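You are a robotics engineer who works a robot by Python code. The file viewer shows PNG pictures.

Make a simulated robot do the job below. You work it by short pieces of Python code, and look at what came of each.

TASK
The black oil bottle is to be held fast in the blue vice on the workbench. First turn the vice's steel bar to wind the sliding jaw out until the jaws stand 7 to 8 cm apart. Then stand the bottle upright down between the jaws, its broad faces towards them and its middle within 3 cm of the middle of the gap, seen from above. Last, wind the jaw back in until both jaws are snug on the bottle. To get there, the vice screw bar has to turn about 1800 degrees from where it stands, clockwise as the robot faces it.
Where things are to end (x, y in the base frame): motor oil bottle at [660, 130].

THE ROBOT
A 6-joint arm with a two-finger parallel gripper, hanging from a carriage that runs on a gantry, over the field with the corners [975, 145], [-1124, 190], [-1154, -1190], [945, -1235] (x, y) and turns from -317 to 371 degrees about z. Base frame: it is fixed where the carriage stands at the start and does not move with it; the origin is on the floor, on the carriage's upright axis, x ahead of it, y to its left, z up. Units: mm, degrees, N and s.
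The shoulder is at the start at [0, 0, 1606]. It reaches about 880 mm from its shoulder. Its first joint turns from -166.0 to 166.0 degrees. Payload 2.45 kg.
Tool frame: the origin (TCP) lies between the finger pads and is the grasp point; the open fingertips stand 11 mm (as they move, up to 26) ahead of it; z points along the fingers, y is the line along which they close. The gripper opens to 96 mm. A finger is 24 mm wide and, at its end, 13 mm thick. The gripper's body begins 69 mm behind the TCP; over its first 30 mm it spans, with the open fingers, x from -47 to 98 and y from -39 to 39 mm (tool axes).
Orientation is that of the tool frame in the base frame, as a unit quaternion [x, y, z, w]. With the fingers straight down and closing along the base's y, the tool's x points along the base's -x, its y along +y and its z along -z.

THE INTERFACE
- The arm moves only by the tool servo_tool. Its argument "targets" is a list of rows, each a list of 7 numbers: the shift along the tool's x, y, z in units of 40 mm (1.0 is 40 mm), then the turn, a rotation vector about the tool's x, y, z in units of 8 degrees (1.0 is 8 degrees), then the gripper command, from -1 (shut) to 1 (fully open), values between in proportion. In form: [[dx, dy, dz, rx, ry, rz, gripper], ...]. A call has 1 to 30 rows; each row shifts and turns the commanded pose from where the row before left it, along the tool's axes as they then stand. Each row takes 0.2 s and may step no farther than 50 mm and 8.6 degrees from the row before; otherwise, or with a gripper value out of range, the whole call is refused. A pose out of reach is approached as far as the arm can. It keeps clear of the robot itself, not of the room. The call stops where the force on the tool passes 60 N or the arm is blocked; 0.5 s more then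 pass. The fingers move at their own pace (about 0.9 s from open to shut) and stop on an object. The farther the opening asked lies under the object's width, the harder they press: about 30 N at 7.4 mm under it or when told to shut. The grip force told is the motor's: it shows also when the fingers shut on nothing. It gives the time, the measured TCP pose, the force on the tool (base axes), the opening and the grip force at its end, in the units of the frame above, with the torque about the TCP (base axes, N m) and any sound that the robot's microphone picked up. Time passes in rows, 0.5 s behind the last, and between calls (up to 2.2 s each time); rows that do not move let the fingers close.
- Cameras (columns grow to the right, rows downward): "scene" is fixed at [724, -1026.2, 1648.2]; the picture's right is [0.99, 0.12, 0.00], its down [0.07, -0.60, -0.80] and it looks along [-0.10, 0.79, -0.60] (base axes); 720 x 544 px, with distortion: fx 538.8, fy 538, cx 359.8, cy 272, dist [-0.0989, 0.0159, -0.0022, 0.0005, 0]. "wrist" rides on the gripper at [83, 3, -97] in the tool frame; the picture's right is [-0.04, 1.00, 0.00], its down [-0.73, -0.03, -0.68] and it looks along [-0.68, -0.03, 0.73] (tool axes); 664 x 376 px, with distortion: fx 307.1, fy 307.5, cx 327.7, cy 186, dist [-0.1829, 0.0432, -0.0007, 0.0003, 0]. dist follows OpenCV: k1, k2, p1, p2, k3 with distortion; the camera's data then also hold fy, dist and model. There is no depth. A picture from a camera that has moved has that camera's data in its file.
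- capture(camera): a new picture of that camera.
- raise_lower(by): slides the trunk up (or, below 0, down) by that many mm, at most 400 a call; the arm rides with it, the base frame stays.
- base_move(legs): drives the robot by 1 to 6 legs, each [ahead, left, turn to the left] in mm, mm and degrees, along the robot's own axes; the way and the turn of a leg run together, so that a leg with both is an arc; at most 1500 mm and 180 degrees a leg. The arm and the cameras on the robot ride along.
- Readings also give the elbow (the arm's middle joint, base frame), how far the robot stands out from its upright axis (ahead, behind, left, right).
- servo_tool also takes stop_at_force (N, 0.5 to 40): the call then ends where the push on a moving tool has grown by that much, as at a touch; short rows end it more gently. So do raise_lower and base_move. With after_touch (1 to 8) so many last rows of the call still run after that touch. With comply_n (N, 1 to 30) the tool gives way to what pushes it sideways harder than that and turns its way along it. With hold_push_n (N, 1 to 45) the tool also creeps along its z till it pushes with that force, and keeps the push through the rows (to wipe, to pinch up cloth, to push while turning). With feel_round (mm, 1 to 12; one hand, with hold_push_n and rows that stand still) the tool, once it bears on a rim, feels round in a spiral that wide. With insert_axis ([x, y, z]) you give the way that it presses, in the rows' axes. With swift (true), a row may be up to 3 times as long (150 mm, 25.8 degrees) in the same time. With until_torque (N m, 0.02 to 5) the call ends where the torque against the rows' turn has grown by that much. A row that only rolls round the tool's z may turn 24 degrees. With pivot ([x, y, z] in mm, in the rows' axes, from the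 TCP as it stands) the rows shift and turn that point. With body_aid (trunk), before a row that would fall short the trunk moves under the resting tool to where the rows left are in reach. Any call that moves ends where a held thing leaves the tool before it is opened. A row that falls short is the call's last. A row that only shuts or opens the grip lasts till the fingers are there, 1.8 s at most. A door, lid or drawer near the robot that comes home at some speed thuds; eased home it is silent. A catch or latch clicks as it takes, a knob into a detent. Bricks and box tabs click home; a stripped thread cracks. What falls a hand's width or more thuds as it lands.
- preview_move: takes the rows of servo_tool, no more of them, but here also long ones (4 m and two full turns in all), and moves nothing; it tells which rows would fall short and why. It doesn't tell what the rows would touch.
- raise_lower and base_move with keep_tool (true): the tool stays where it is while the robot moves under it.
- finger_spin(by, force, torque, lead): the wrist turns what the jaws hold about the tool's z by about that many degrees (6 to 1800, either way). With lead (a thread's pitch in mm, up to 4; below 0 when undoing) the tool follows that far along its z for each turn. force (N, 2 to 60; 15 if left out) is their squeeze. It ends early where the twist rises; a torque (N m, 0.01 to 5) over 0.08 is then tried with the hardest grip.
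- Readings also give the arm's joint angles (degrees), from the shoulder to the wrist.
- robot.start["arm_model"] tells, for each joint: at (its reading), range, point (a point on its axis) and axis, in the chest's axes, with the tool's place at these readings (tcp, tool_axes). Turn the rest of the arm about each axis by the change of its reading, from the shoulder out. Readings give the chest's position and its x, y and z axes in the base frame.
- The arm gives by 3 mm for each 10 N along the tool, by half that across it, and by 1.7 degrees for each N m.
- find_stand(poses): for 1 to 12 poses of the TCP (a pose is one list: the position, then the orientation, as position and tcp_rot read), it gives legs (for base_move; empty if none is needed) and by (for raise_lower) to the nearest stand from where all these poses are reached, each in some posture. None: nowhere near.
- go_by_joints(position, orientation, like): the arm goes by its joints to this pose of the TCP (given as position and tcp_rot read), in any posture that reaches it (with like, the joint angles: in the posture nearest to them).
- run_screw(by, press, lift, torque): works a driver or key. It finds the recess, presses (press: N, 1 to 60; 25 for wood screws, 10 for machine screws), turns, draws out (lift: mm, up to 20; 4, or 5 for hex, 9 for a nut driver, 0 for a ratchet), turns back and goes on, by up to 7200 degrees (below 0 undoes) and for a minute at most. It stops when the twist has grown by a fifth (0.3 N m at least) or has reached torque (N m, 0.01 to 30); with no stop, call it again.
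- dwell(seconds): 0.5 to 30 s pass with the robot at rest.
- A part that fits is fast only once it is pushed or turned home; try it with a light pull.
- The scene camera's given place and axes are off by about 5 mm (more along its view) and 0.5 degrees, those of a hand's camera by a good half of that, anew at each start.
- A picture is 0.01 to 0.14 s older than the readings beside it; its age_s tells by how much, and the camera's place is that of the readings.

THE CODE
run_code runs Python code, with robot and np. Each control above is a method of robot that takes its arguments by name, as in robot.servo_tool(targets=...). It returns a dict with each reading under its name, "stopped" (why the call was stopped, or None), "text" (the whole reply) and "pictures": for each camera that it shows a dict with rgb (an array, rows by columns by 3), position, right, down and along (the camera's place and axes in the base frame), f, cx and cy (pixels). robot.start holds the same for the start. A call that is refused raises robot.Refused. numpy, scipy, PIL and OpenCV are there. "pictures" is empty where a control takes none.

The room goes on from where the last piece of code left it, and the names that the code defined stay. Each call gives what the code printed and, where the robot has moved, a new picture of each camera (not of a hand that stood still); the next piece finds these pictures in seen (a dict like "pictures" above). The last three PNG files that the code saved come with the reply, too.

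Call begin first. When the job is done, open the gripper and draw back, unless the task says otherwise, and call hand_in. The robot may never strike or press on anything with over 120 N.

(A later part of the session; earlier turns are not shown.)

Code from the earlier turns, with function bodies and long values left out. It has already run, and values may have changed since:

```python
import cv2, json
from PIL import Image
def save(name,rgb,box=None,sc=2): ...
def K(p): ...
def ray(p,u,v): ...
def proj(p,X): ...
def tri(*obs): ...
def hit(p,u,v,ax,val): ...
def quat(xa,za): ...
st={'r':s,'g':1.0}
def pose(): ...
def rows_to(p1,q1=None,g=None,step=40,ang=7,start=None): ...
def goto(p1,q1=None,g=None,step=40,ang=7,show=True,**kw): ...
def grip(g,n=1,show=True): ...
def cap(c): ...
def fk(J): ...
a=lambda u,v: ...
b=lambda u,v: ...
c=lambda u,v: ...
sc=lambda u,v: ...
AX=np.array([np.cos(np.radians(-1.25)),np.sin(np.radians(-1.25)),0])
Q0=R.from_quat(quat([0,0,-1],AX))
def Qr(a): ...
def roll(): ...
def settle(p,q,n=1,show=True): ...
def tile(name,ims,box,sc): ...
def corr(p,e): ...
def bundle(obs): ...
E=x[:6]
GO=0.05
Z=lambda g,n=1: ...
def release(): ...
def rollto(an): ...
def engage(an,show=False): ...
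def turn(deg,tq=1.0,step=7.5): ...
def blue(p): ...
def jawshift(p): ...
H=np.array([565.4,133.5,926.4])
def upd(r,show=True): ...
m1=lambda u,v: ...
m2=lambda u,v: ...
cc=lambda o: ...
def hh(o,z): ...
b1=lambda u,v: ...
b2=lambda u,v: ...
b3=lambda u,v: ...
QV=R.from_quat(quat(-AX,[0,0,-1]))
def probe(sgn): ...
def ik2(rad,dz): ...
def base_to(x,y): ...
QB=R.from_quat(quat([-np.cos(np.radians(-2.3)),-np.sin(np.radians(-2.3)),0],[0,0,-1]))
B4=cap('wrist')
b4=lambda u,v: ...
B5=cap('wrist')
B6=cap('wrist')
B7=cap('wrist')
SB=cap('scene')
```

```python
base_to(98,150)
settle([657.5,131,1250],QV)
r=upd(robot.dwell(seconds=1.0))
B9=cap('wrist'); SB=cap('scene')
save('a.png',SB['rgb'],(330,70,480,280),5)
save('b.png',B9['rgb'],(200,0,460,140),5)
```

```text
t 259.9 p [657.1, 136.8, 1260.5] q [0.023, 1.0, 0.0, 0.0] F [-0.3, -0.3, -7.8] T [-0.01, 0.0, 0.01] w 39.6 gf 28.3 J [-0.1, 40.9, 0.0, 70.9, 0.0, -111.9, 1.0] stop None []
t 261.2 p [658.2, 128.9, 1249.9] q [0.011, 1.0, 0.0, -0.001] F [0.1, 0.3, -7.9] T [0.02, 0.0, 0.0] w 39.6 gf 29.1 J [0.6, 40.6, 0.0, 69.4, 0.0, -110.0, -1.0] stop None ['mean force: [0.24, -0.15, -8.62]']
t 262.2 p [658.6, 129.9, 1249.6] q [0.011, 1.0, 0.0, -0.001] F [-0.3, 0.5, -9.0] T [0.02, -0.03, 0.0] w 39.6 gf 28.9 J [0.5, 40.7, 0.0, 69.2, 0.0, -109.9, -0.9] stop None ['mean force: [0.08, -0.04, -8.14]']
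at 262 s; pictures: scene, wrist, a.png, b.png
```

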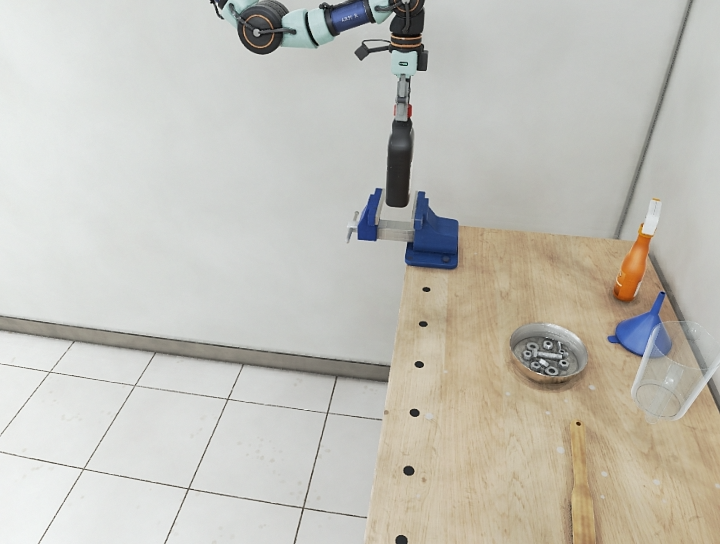

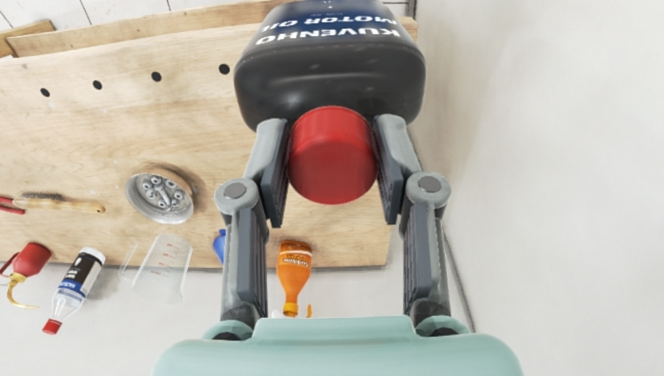

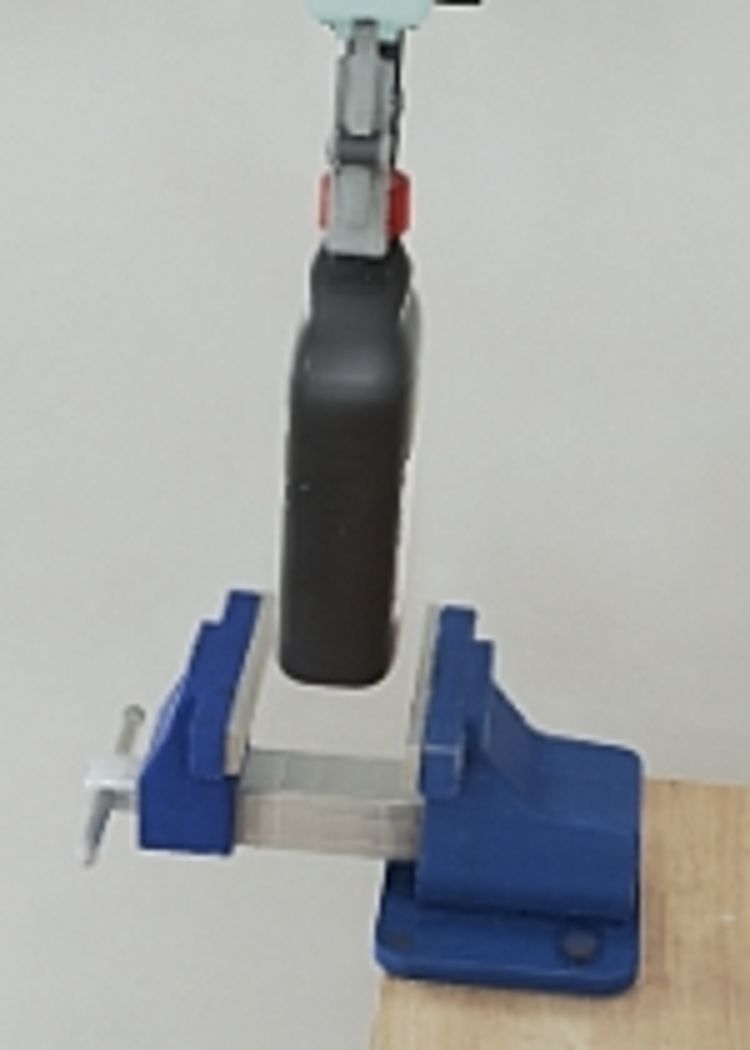

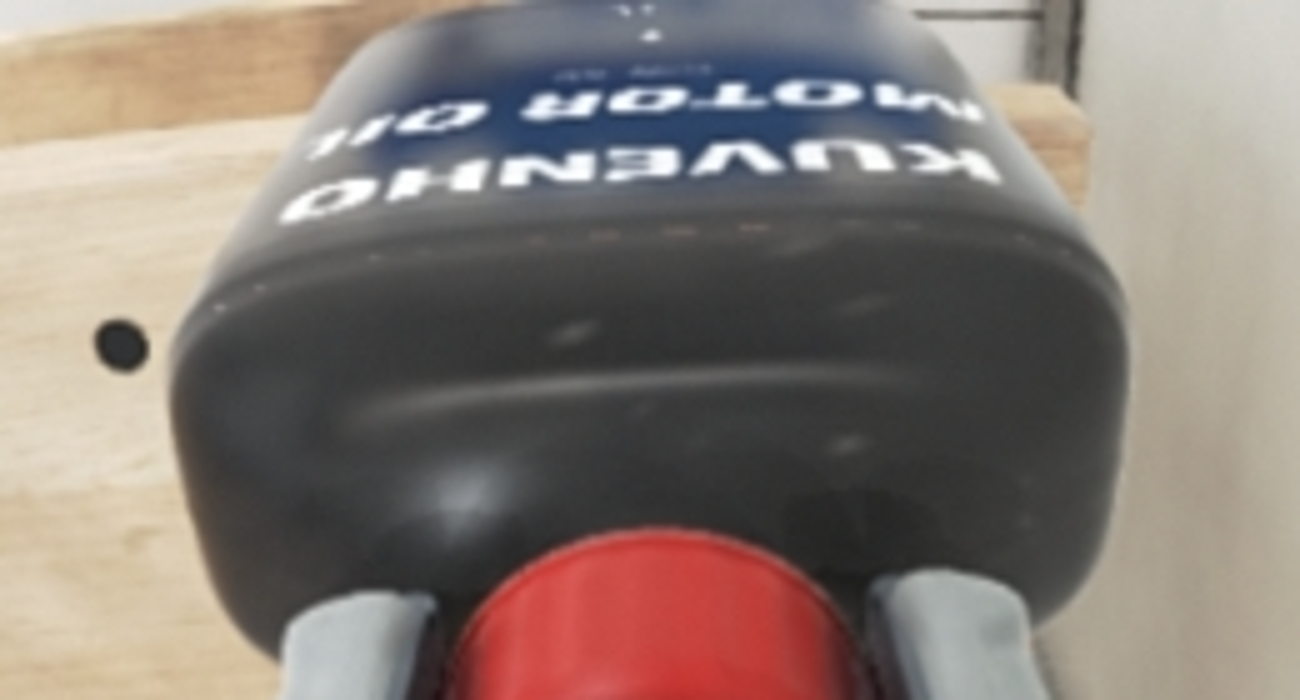

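```python
goto([657.5,131,1191],QV,step=5,stop_at_force=3)
r=upd(robot.dwell(seconds=0.6))
SB=cap('scene')
save('a.png',SB['rgb'],(345,110,465,260),7)
```

```text
t 265.0 p [657.7, 131.8, 1194.6] q [0.011, 1.0, 0.0, -0.001] F [-0.8, 0.7, -8.6] T [0.02, 0.0, 0.01] w 39.6 gf 28.8 J [0.4, 38.9, 0.0, 61.8, 0.0, -100.8, -0.8] stop None []
t 265.6 p [655.7, 132.4, 1193.2] q [0.011, 1.0, 0.0, -0.001] F [-1.0, 0.3, -8.5] T [-0.02, 0.04, -0.02] w 39.6 gf 29.3 J [0.4, 38.7, 0.0, 62.0, 0.0, -100.8, -0.8] stop None ['mean force: [0.4, -0.04, -8.53]']
at 266 s; pictures: scene, wrist, a.png
```

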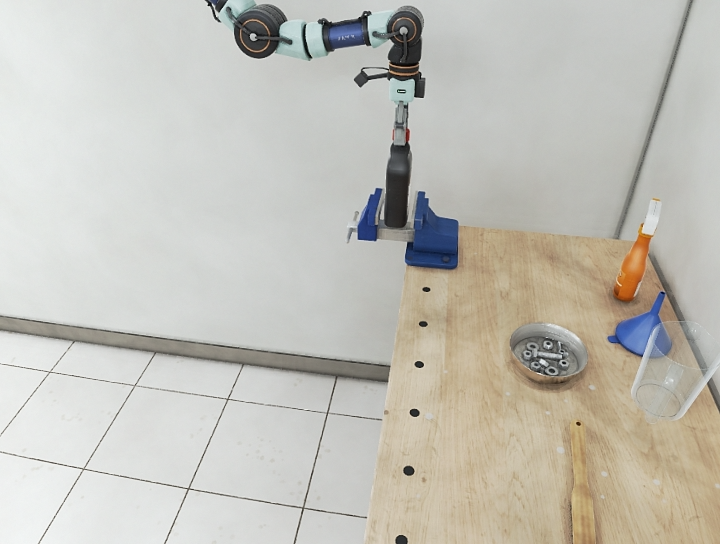

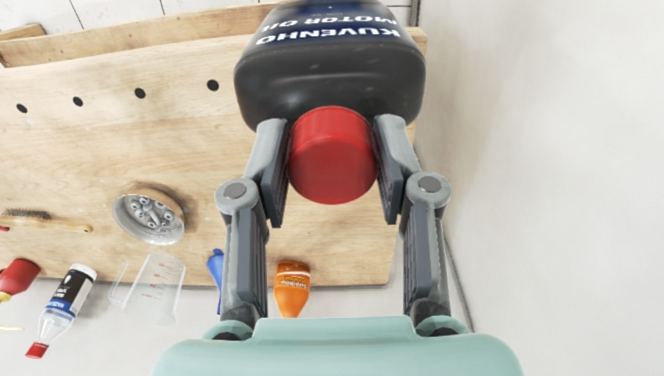

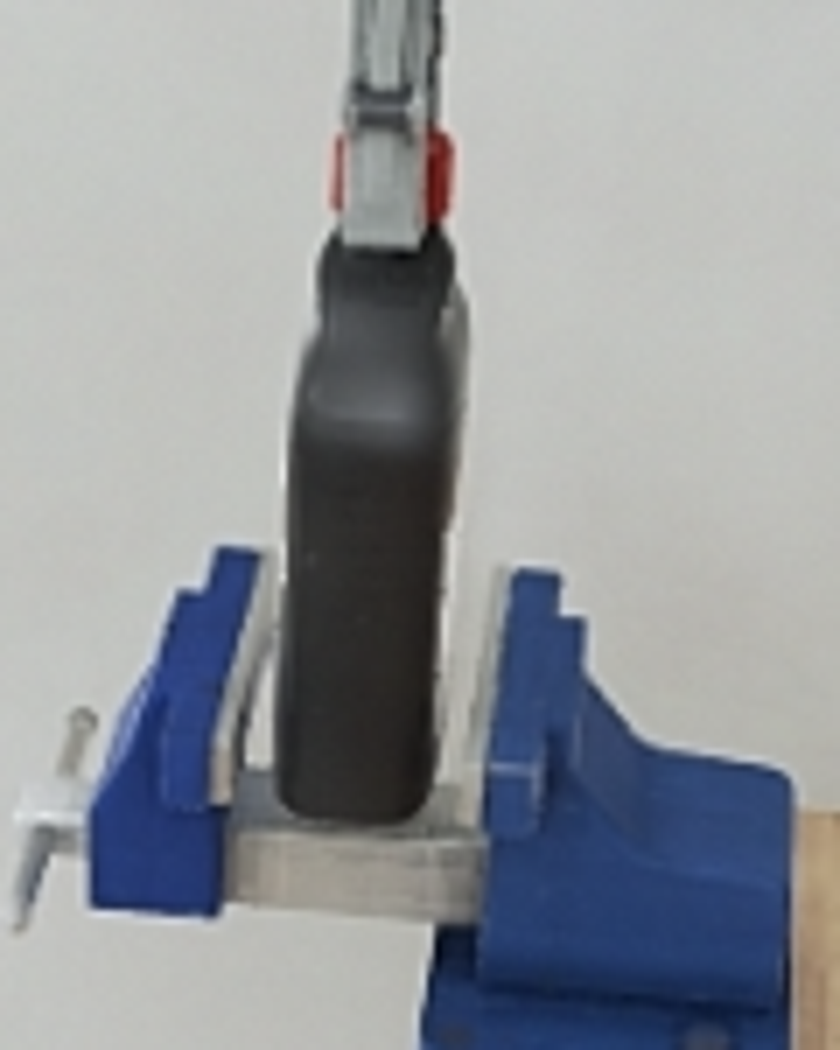

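```python
upd(robot.servo_tool(targets=[[1.5/40,-1/40,8/40,0,0,0,-1]]+Z(-1,2),stop_at_force=4))
r=upd(robot.servo_tool(targets=[[0,0,1/40,0,0,0,-1]]*20,stop_at_force=6))
r=upd(robot.dwell(seconds=0.8))
SB=cap('scene')
save('a.png',SB['rgb'],(345,110,465,260),7)
```

```text
t 266.6 p [655.4, 130.5, 1184.4] q [0.011, 1.0, 0.0, -0.001] F [-0.2, 0.0, -8.6] T [0.02, 0.0, -0.01] w 39.6 gf 29.1 J [0.5, 38.3, 0.0, 61.2, 0.0, -99.6, -0.9] stop None ['mean force: [-0.05, 0.25, -8.34]']
t 270.8 p [655.1, 129.7, 1169.0] q [0.011, 1.0, 0.0, -0.001] F [0.4, -0.5, -8.2] T [0.0, 0.04, 0.02] w 39.6 gf 28.7 J [0.5, 38.2, 0.0, 58.7, 0.0, -96.9, -0.9] stop stopped in row 18: the force on the tool changed by as much as was asked; the commanded pose now lies on the row's line, as far along as the tool got ["stopped in row 18: the force on the tool changed by as much as was asked; the commanded pose now lies on the row's line, as far along as the tool got"]
t 271.6 p [655.3, 129.7, 1169.1] q [0.011, 1.0, 0.0, -0.001] F [0.2, -0.2, -8.2] T [0.0, 0.03, 0.0] w 39.6 gf 28.8 J [0.5, 38.2, 0.0, 58.7, 0.0, -96.9, -0.9] stop None ['mean force: [0.09, -0.02, -8.62]']
at 272 s; pictures: scene, wrist, a.png
```

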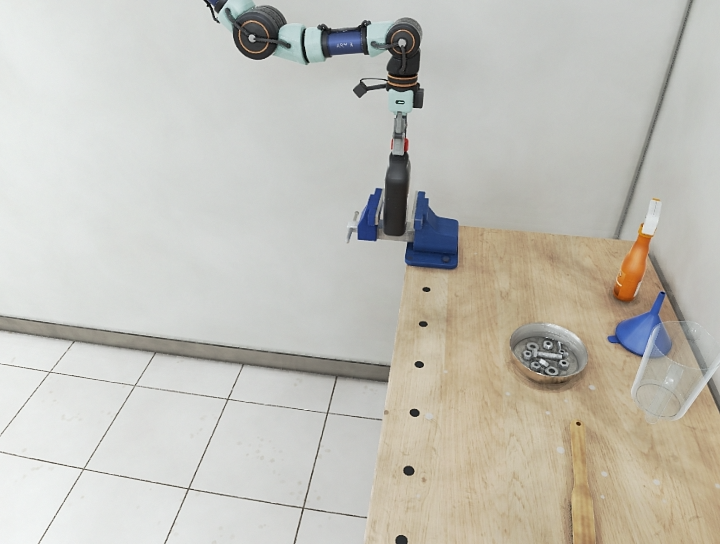

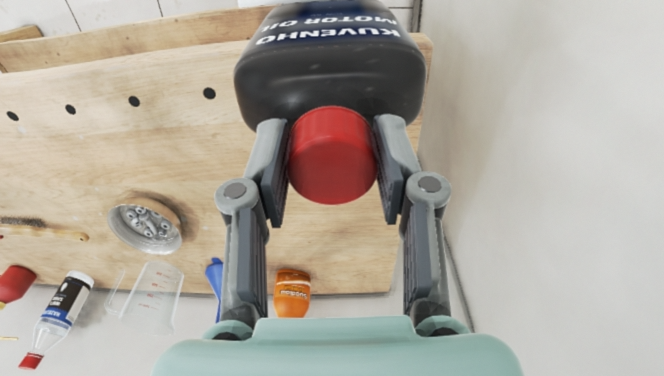

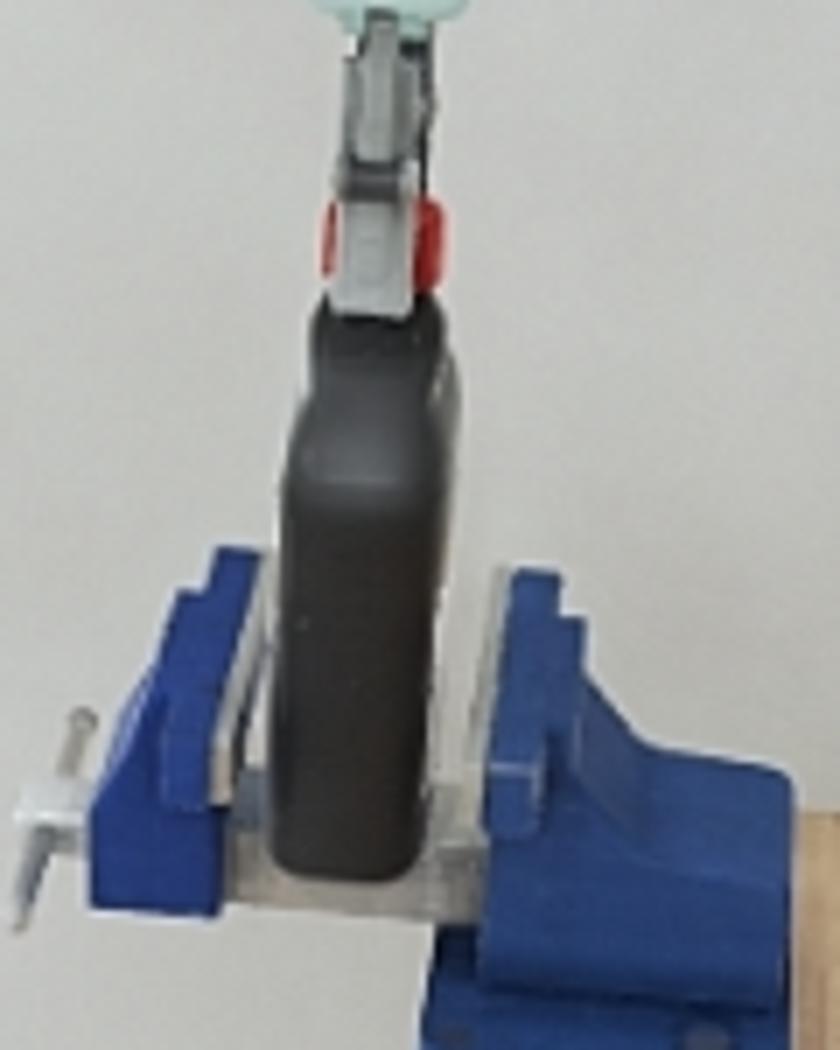

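```python
def mf(r):
    l=[l for l in r['text'].split('\n') if l.startswith('mean force')]
    return np.array(json.loads(l[0].split(':')[1])) if l else np.array(r['ft_force'])
for k in range(7):
    r=upd(robot.servo_tool(targets=[[0,0,1/40,0,0,0,-1]]+Z(-1,4)))
    if mf(r)[2]>-1.0: break
```

```text
t 272.6 p [657.1, 130.8, 1168.7] q [0.011, 1.0, 0.0, -0.001] F [-0.4, -0.2, -6.6] T [0.03, 0.01, -0.04] w 39.6 gf 28.9 J [0.5, 38.5, 0.0, 58.2, 0.0, -96.7, -0.9] stop None ['mean force: [-0.3, 0.01, -6.05]']
t 273.7 p [657.1, 130.8, 1168.7] q [0.011, 1.0, 0.0, -0.001] F [0.0, 0.2, -5.3] T [-0.01, 0.0, -0.01] w 39.6 gf 29.0 J [0.5, 38.4, 0.0, 58.2, 0.0, -96.7, -0.9] stop None ['mean force: [-0.53, -0.11, -6.04]']
t 274.8 p [656.7, 130.7, 1168.6] q [0.011, 1.0, 0.0, 0.0] F [-0.5, -1.0, -2.7] T [0.05, -0.01, 0.02] w 39.6 gf 28.7 J [0.5, 38.3, 0.0, 58.4, 0.0, -96.7, -0.9] stop None ['mean force: [-0.33, -0.36, -3.47]']
t 275.9 p [657.4, 130.6, 1168.6] q [0.011, 1.0, 0.001, -0.001] F [-0.5, -1.1, 0.5] T [0.05, 0.05, -0.01] w 39.6 gf 28.1 J [0.5, 38.5, 0.0, 58.0, 0.1, -96.7, -0.9] stop None ['mean force: [-0.9, -0.73, 0.52]']
at 276 s; pictures: scene, wrist
```

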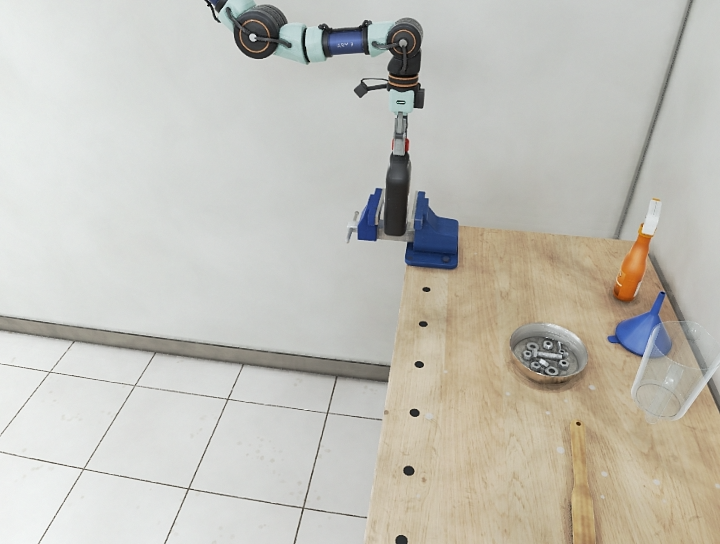

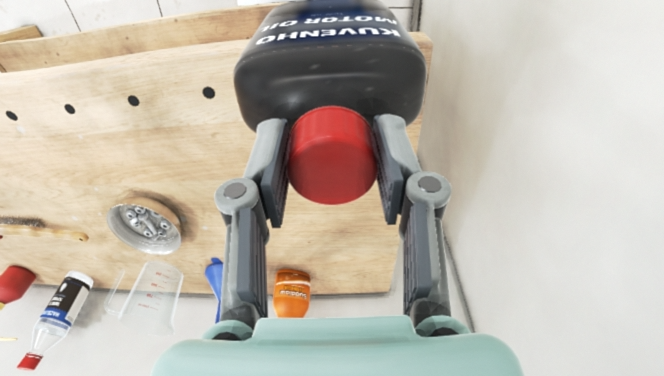

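```python
A0=cap('wrist')
grip(-0.02,4); upd(robot.dwell(seconds=1.5))
A1=cap('wrist')
tile('a.png',[A0['rgb'],A1['rgb']],(220,0,450,250),3)
```

```text
t 278.2 p [656.7, 131.3, 1169.2] q [0.011, 1.0, 0.001, -0.001] F [0.1, -0.2, 0.6] T [-0.01, 0.0, 0.0] w 47.0 gf 0.1 J [0.5, 38.2, 0.0, 58.5, 0.1, -96.9, -0.9] stop None ['mean force: [-0.15, 0.01, -0.7]']
t 279.7 p [656.7, 131.3, 1169.1] q [0.011, 1.0, 0.001, -0.001] F [0.0, 0.2, 0.1] T [0.02, -0.04, 0.0] w 47.0 gf 0.0 J [0.5, 38.2, 0.0, 58.5, 0.1, -96.9, -0.9] stop None ['mean force: [0.0, -0.16, -0.02]']
at 280 s; pictures: scene, wrist, a.png
```

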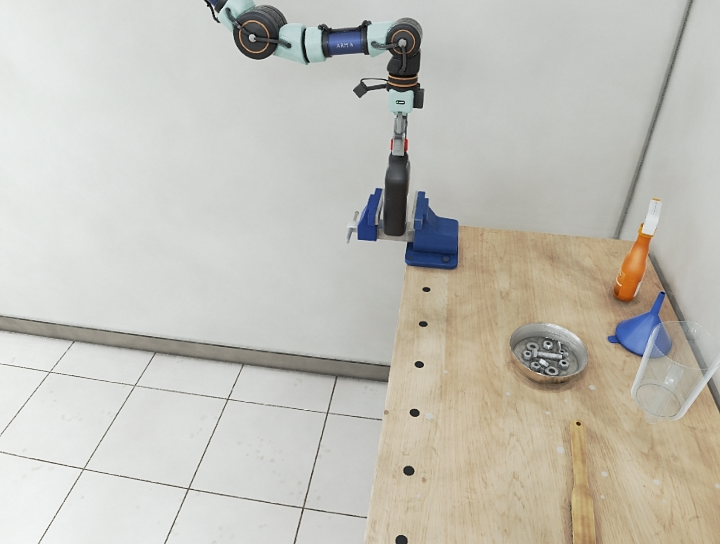

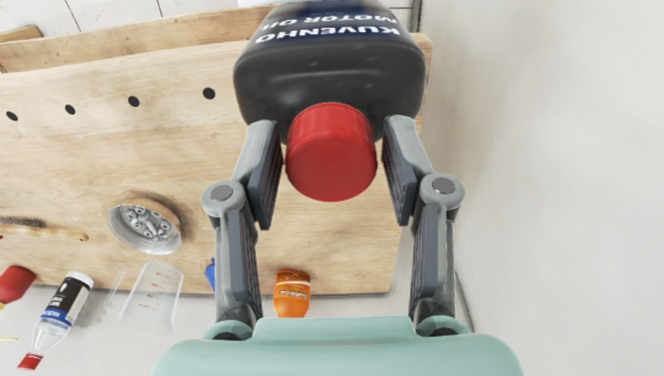

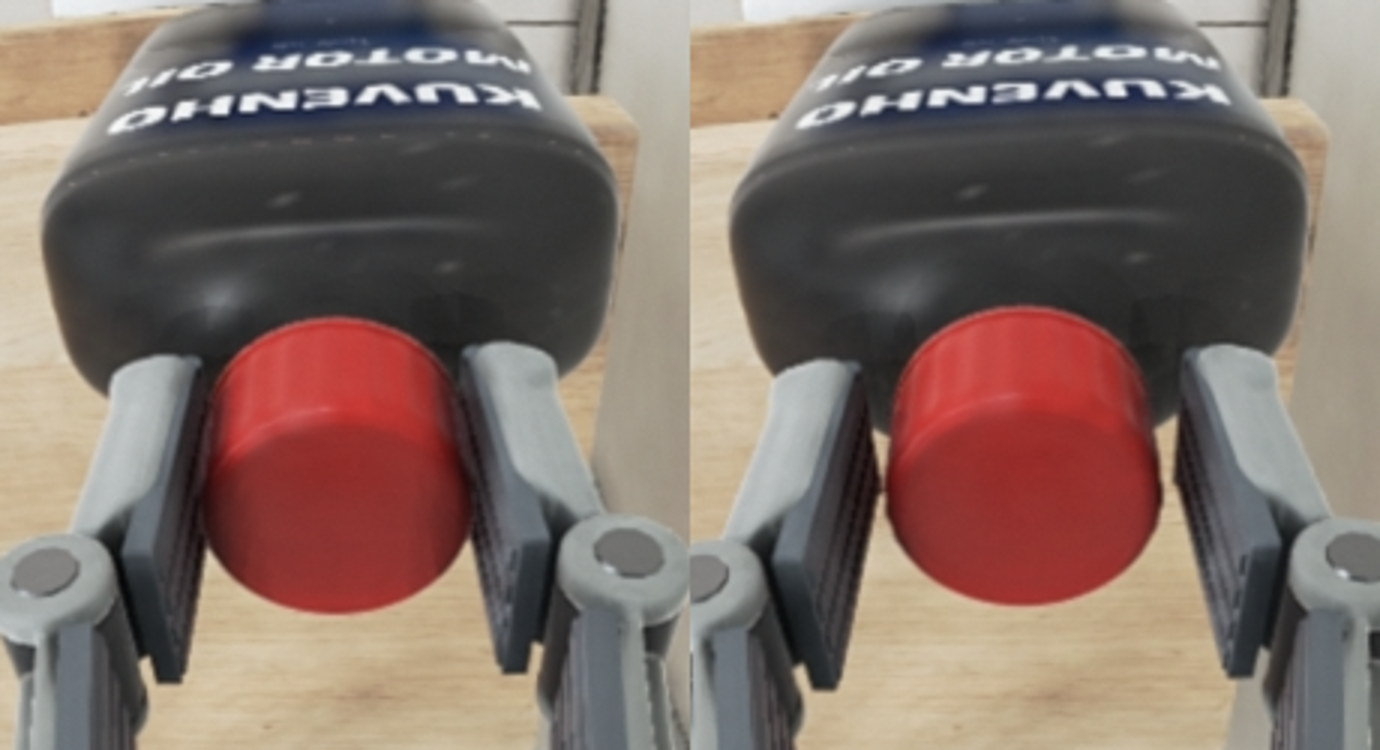

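```python
grip(1.0,2,show=False)
goto([656.7,131,1215],QV,step=15)
base_to(-60,146)
goto([470,134,1110],QV)
grip(1.0,2,show=False)
A2=cap('wrist'); SP=cap('scene')
save('a.png',A2['rgb'],(220,80,450,330),4)
save('b.png',SP['rgb'],(335,110,465,260),7)
```

```text
t 281.9 p [656.1, 130.2, 1213.9] q [0.011, 1.0, 0.001, -0.001] F [0.9, 0.0, -0.4] T [0.0, 0.04, -0.02] w 96.1 gf 0.0 J [0.5, 38.9, 0.0, 65.5, 0.1, -104.4, -0.9] stop None []
t 283.6 p [490.6, 121.2, 1212.6] q [0.011, 1.0, -0.001, 0.003] F [-0.5, -0.2, -0.2] T [-0.01, 0.0, -0.01] w 96.1 gf 0.0 J [0.4, 38.5, 0.0, 66.0, -0.2, -104.2, -0.8] stop None []
t 284.6 p [468.8, 136.3, 1110.9] q [0.01, 1.0, -0.002, 0.0] F [0.2, -0.3, -0.8] T [-0.01, 0.02, 0.02] w 96.1 gf 0.0 J [-1.2, 34.3, 0.0, 54.5, -0.2, -88.8, 0.8] stop None []
at 286 s; pictures: scene, wrist, a.png, b.png
```

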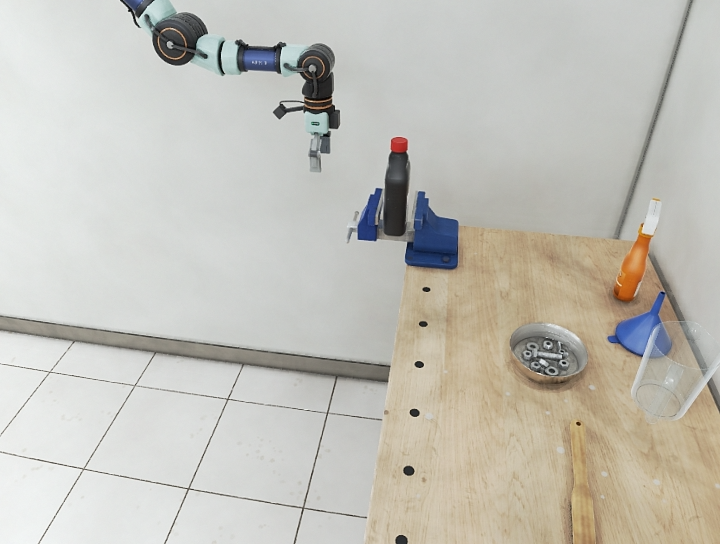

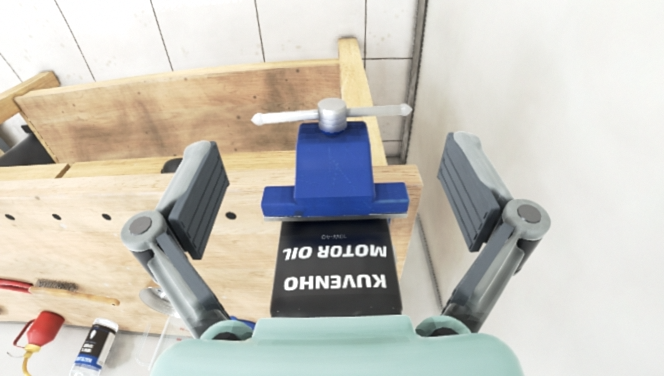

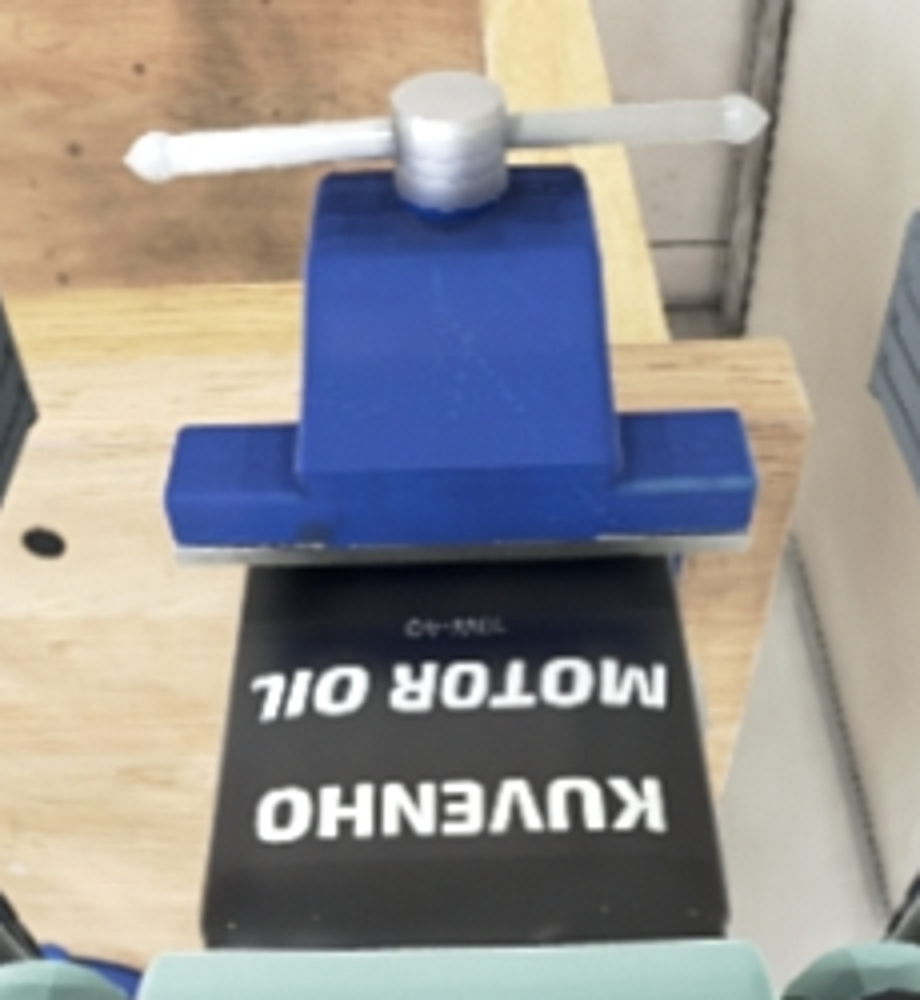

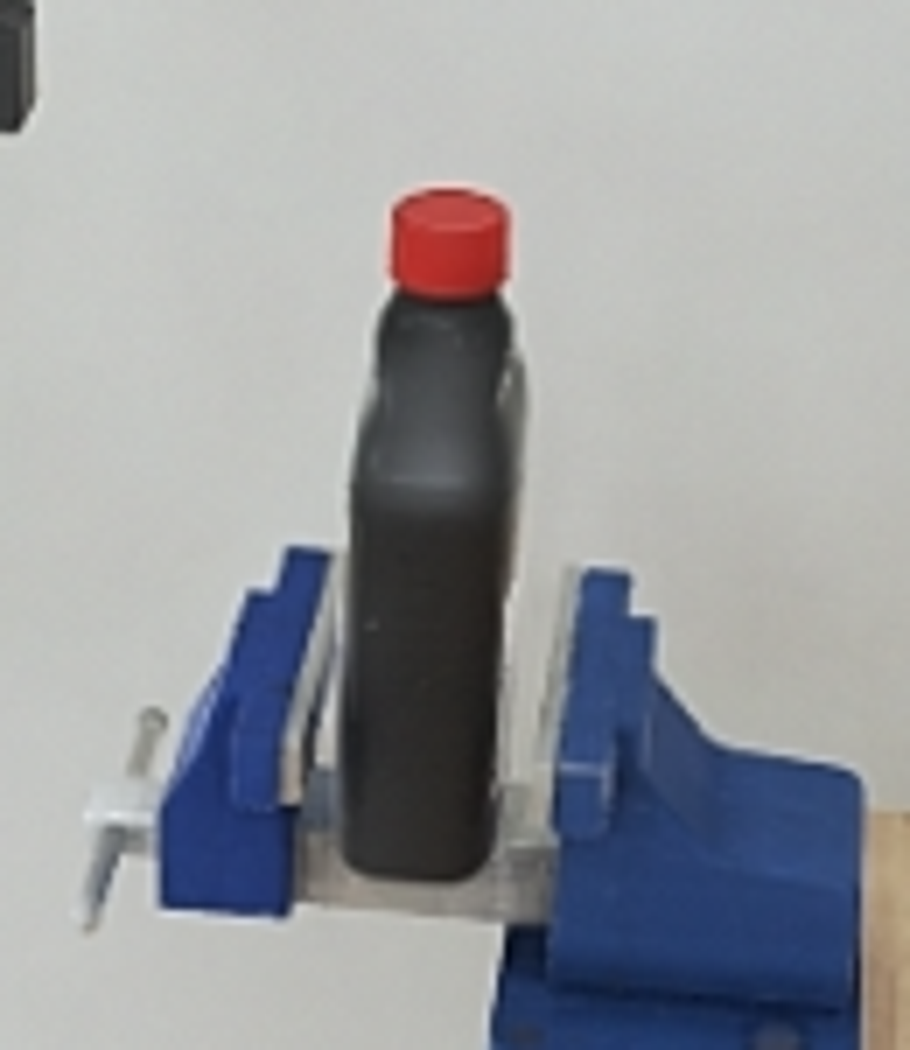

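```python
goto([300,138,1108],QV,g=GO)
upd(robot.raise_lower(by=-180))
base_to(45,143)
st['d']=-30.0
r=upd(robot.go_by_joints(position=list(H-AX*140),orientation=list(Q0.as_quat()),like=[0,-20,0,78,0,33,0]))
goto(H+AX*(st['d']-50),Q0,show=False); rollto(87); settle(H+AX*(st['d']-40),Qr(87))
A3=cap('wrist'); pc=corr(A3,E)
im=cv2.resize(A3['rgb'],None,fx=3,fy=3,interpolation=cv2.INTER_CUBIC)
def mark(im,pc,X,col=(255,0,0),sc=3):
    u,v=proj(pc,X)[0]; cv2.drawMarker(im,(int((u+.5)*sc),int((v+.5)*sc)),col,cv2.MARKER_CROSS,14,1)
Hh=H+AX*st['d']; mark(im,pc,Hh)
for t in (-75,-40,40,75): mark(im,pc,Hh+AX*11+Qr(87).apply([t,0,0]),(0,200,0))
Image.fromarray(im[0:750,700:1300]).save('a.png')
```

```text
t 287.1 p [299.9, 135.3, 1109.0] q [0.01, 1.0, 0.0, 0.002] F [-0.3, 0.0, -0.4] T [0.01, 0.0, -0.06] w 50.8 gf 0.0 J [-0.8, 3.4, 0.0, 99.9, 0.0, -103.1, 0.4] stop None []
t 289.8 p [298.3, 134.3, 930.1] q [0.01, 1.0, 0.0, -0.001] F [0.2, 0.1, 0.1] T [-0.02, 0.02, 0.04] w 50.8 gf 0.1 J [-0.8, 3.5, 0.0, 99.7, 0.0, -103.3, 0.4] stop None []
t 291.2 p [403.8, 138.3, 928.8] q [0.01, 1.0, 0.0, -0.001] F [0.4, 0.5, -0.3] T [-0.03, 0.01, -0.04] w 50.8 gf 0.0 J [-0.8, 3.5, 0.0, 99.6, 0.0, -103.2, 0.4] stop None []
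t 295.1 p [426.3, 135.3, 926.5] q [0.009, 0.707, -0.009, 0.707] F [-0.3, -0.3, 0.5] T [0.01, 0.0, 0.0] w 50.8 gf 0.1 J [-0.9, -18.1, 0.0, 75.7, 1.4, 32.3, -1.2] stop None []
t 298.1 p [493.9, 135.5, 926.3] q [0.49, 0.507, 0.483, 0.52] F [0.0, -0.1, 0.0] T [0.0, 0.01, 0.01] w 50.8 gf 0.1 J [-0.5, -7.7, 0.0, 66.8, 0.0, 31.2, 87.1] stop None ['mean force: [0.16, -0.11, -0.38]']
at 298 s; pictures: scene, wrist, a.png
```

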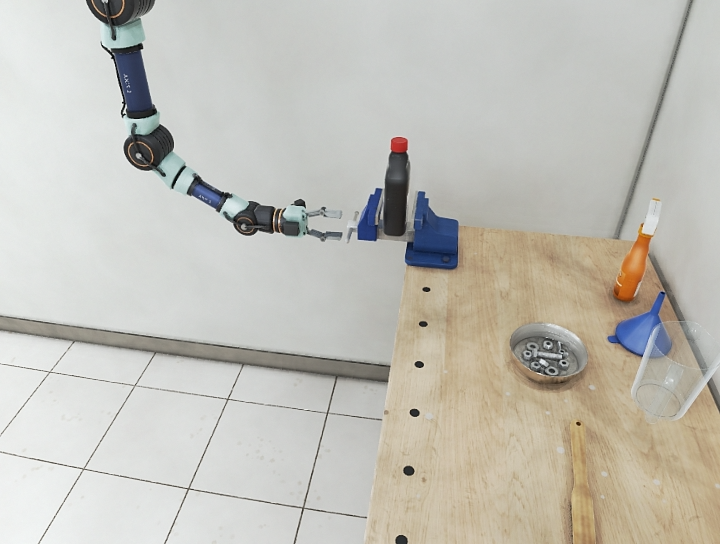

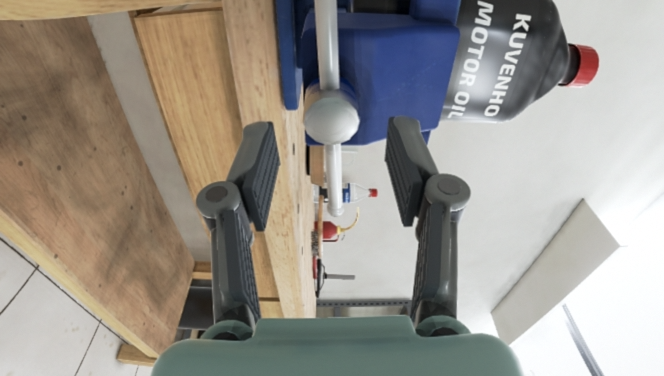

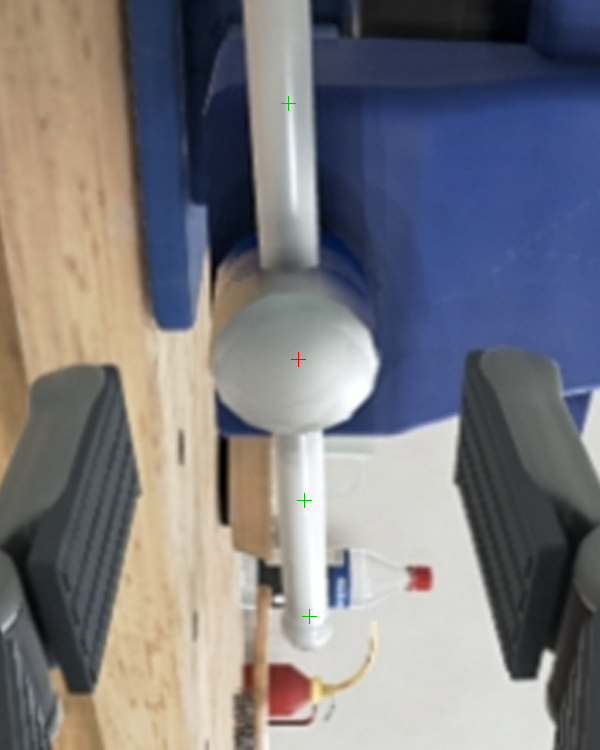

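```python
def capx(p):
    im=p['rgb'][120:170,380:430].astype(float); w=(im[...,0]-im[...,1]).clip(0); w[w<40]=0
    yy,xx=np.mgrid[120:170,380:430]; return round((w*xx).sum()/w.sum(),2),round((w*yy).sum()/w.sum(),2)
print(capx(SP))
sims=[SP['rgb']]
for k in range(5):
    if k: release(); rollto(89)
    engage(89)
    r=turn(-180,tq=0.4); p=cap('scene'); sims.append(p['rgb']); print('  cap',capx(p),'shift',jawshift(p))
    if r['stopped']: break
tile('a.png',[sims[0],sims[len(sims)//2],sims[-1]],(345,125,445,255),5)
```

```text
(np.float64(398.56), np.float64(144.54))
 grip p [530.7, 134.6, 926.5] F [-2.3, 0.1, 3.9] w 29.8 roll 89.0
 turn -179.9 tot 1620 p [533.5, 135.1, 926.7] F [-1.3, 2.7, 6.2] T [0.06, 0.25, -0.03] w 29.3 None
  cap (np.float64(399.92), np.float64(144.71)) shift 26.7
 grip p [536.4, 135.5, 926.9] F [1.7, -1.0, -1.0] w 29.0 roll 89.2
 turn -180.6 tot 1439 p [538.8, 133.5, 926.6] F [2.4, -0.2, -0.1] T [-0.02, 0.04, 0.03] w 29.0 None
  cap (np.float64(401.2), np.float64(144.7)) shift 23.8
 grip p [536.3, 133.4, 926.8] F [1.9, -1.2, 3.1] w 29.2 roll 88.9
 turn -179.9 tot 1259 p [541.2, 134.4, 925.7] F [0.1, 4.5, 3.6] T [0.05, 0.03, 0.04] w 29.2 None
  cap (np.float64(402.43), np.float64(144.8)) shift 20.7
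 grip p [539.6, 134.2, 925.7] F [-1.2, 0.7, -0.5] w 29.1 roll 89.0
 turn -180.1 tot 1079 p [542.2, 134.2, 925.9] F [2.5, -3.3, 0.6] T [0.11, 0.51, -0.11] w 29.1 None
  cap (np.float64(403.8), np.float64(144.98)) shift 17.8
 grip p [542.7, 132.8, 925.8] F [1.7, -0.9, 0.3] w 29.2 roll 88.6
 turn -180.1 tot 899 p [544.9, 134.3, 926.4] F [1.2, 2.3, 0.2] T [0.07, -0.01, 0.1] w 29.2 None
  cap (np.float64(404.15), np.float64(144.98)) shift 14.9
at 359 s; pictures: scene, wrist, a.png
```

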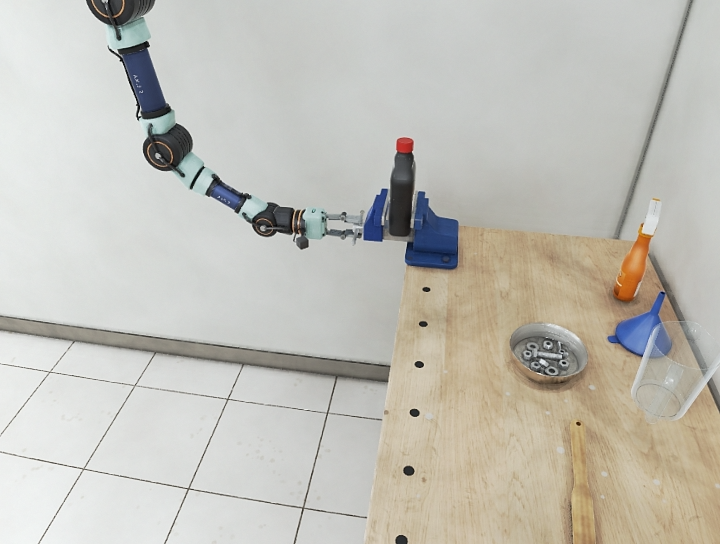

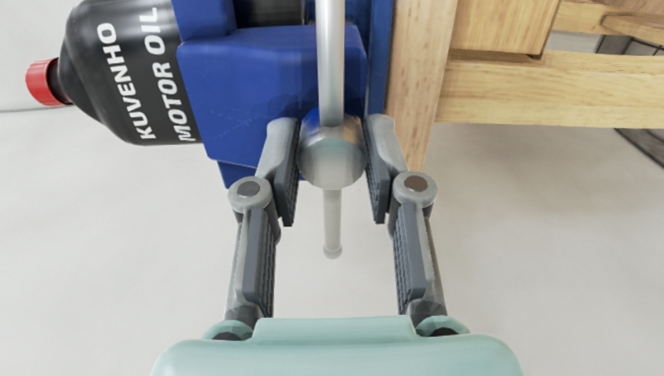

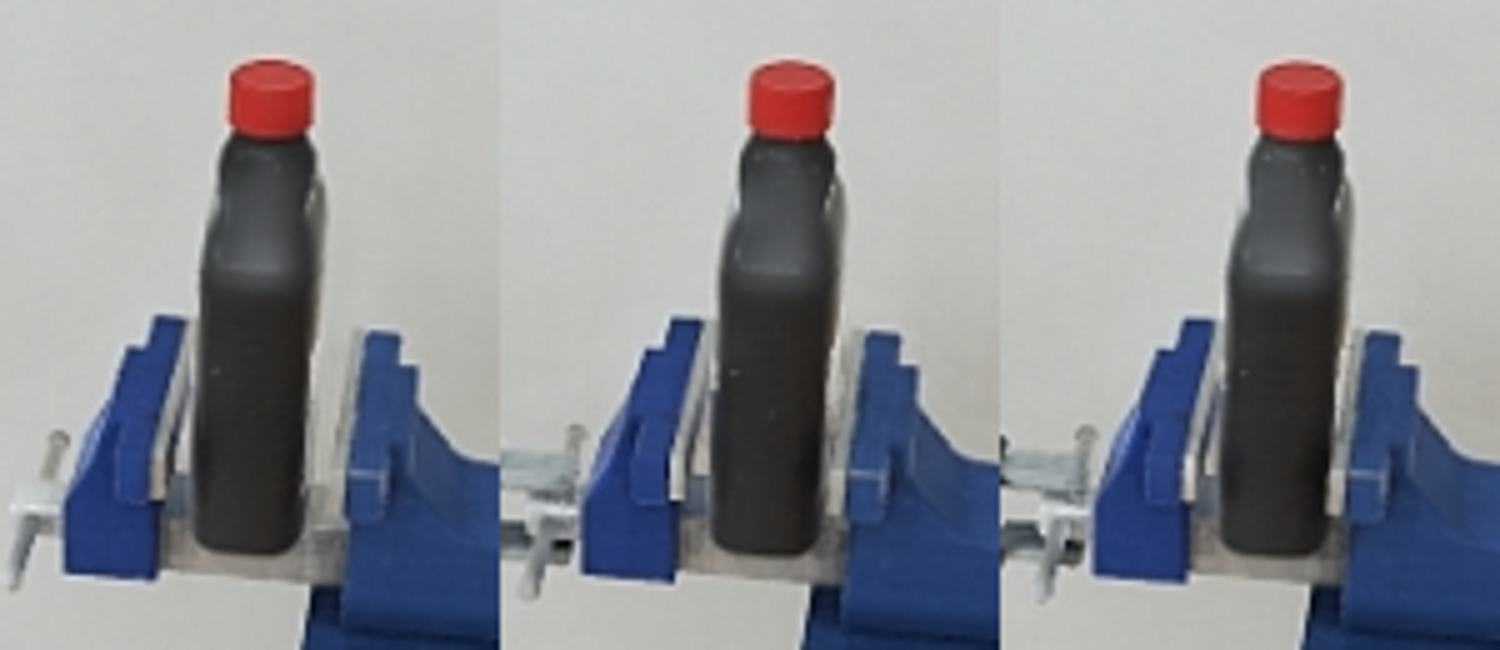

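```python
def fine(nseg,seg=-30,lim=0.25):
    for i in range(nseg):
        r=turn(seg,tq=0.25,step=5)
        if r['stopped'] or r['wrist_torque'][0]>lim: return True
    return False
hitit=False
for k in range(2):
    release(); rollto(89); engage(89); C0=cap('wrist')
    hitit=fine(6); p=cap('scene'); print('  cap',capx(p),'shift',jawshift(p))
    if hitit: break
C1=cap('wrist')
save('a.png',p['rgb'],(345,125,445,255),7)
tile('b.png',[C0['rgb'],C1['rgb']],(250,20,420,270),3)
```

```text
grip p [543.3, 135.2, 927.5] F [0.0, 0.0, -1.4] w 29.3 roll 89.1
 turn -30.3 tot 869 p [544.7, 136.2, 925.6] F [-2.1, 2.9, 0.0] T [0.11, -0.02, 0.24] w 29.3 None
 turn -29.9 tot 839 p [545.2, 135.7, 925.2] F [-1.2, 2.8, -2.4] T [0.05, 0.07, 0.34] w 29.3 None
 turn -29.9 tot 809 p [545.3, 133.6, 925.6] F [-2.0, 0.7, -2.8] T [0.06, 0.18, -0.36] w 29.3 None
 turn -30.3 tot 779 p [545.8, 133.2, 925.7] F [-1.9, 1.0, -2.5] T [0.06, 0.14, -0.06] w 29.3 None
 turn -29.6 tot 749 p [544.7, 134.0, 926.3] F [-3.5, -3.3, -0.1] T [0.07, 0.32, 0.06] w 29.3 None
 turn -30.4 tot 719 p [546.0, 132.7, 926.7] F [-2.2, 0.0, -0.2] T [0.11, 0.48, -0.16] w 29.3 None
  cap (np.float64(404.12), np.float64(144.92)) shift 12.0
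 grip p [548.3, 131.4, 925.4] F [-2.2, 0.2, 0.1] w 29.1 roll 89.1
 turn -30.1 tot 689 p [549.7, 130.6, 927.9] F [-0.1, -0.9, -0.2] T [0.01, -0.2, 0.19] w 29.1 None
 turn -29.8 tot 659 p [549.0, 132.9, 929.2] F [-2.2, 3.2, 1.7] T [-0.03, 0.04, -0.26] w 29.1 None
 turn -30.2 tot 629 p [550.1, 135.0, 929.0] F [-1.0, 5.5, 2.3] T [0.11, -0.03, 0.32] w 29.1 None
 turn -29.8 tot 599 p [551.1, 135.4, 929.2] F [-3.4, 5.1, 3.9] T [0.02, 0.13, 0.31] w 29.1 None
  >> stopped in row 7: the torque grew by the amount asked; the commanded pose is now the measured one ['stopped in row 7: the torque grew by the amount asked; the commanded pose is now the measured one']
 turn -24.9 tot 574 p [551.2, 136.1, 928.4] F [-1.1, 3.0, -0.2] T [-0.04, 0.08, 0.13] w 29.1 stopped in row 7: the torque grew by the amount asked; the commanded pose is now the measured one
  cap (np.float64(404.23), np.float64(144.94)) shift 9.7
at 395 s; pictures: scene, wrist, a.png, b.png
```

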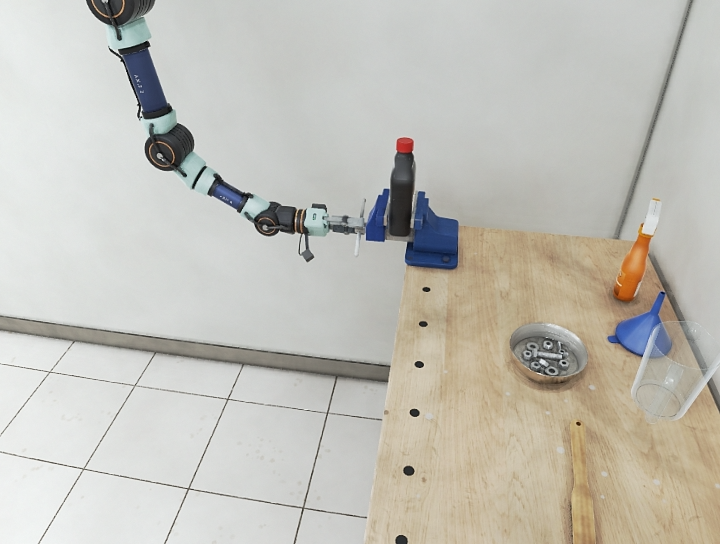

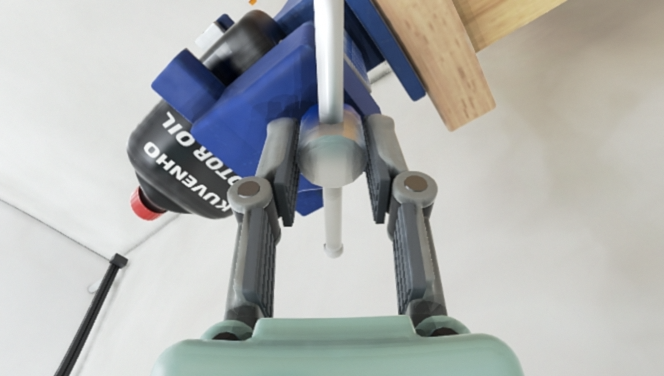

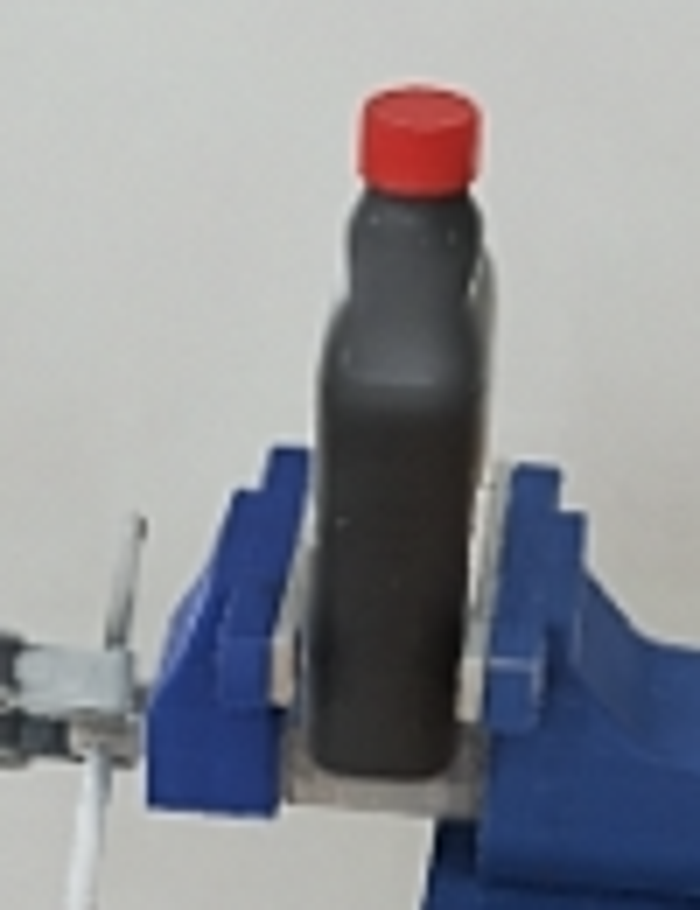

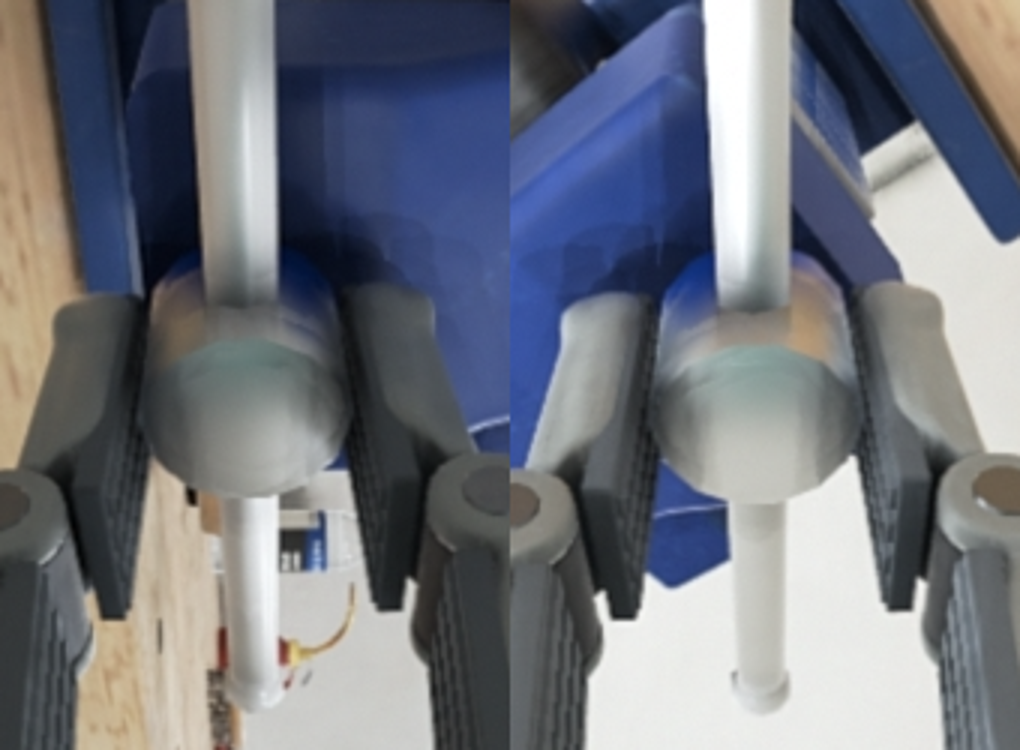

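```python
r00=roll(); print(r00)
for k in range(14):
    r=upd(robot.servo_tool(targets=[[0,0,0,0,0,-1.5/8,-1]]+Z(-1,2)),False)
    tq=float(np.array(r['wrist_torque'])@AX)
    print(k,round(roll()-r00,1),round(tq,2),r['ft_force'],r['gripper_width'])
    if tq>0.38 or r['stopped']: break
C2=cap('wrist'); p=cap('scene'); print(capx(p),jawshift(p))
tile('b.png',[C1['rgb'],C2['rgb']],(250,20,420,270),3)
```

```text
-55.74209232260028
0 -0.6 0.4 [-0.4, 2.3, 0.0] 29.1
(np.float64(404.23), np.float64(144.95)) 9.7
at 396 s; pictures: scene, wrist, b.png
```

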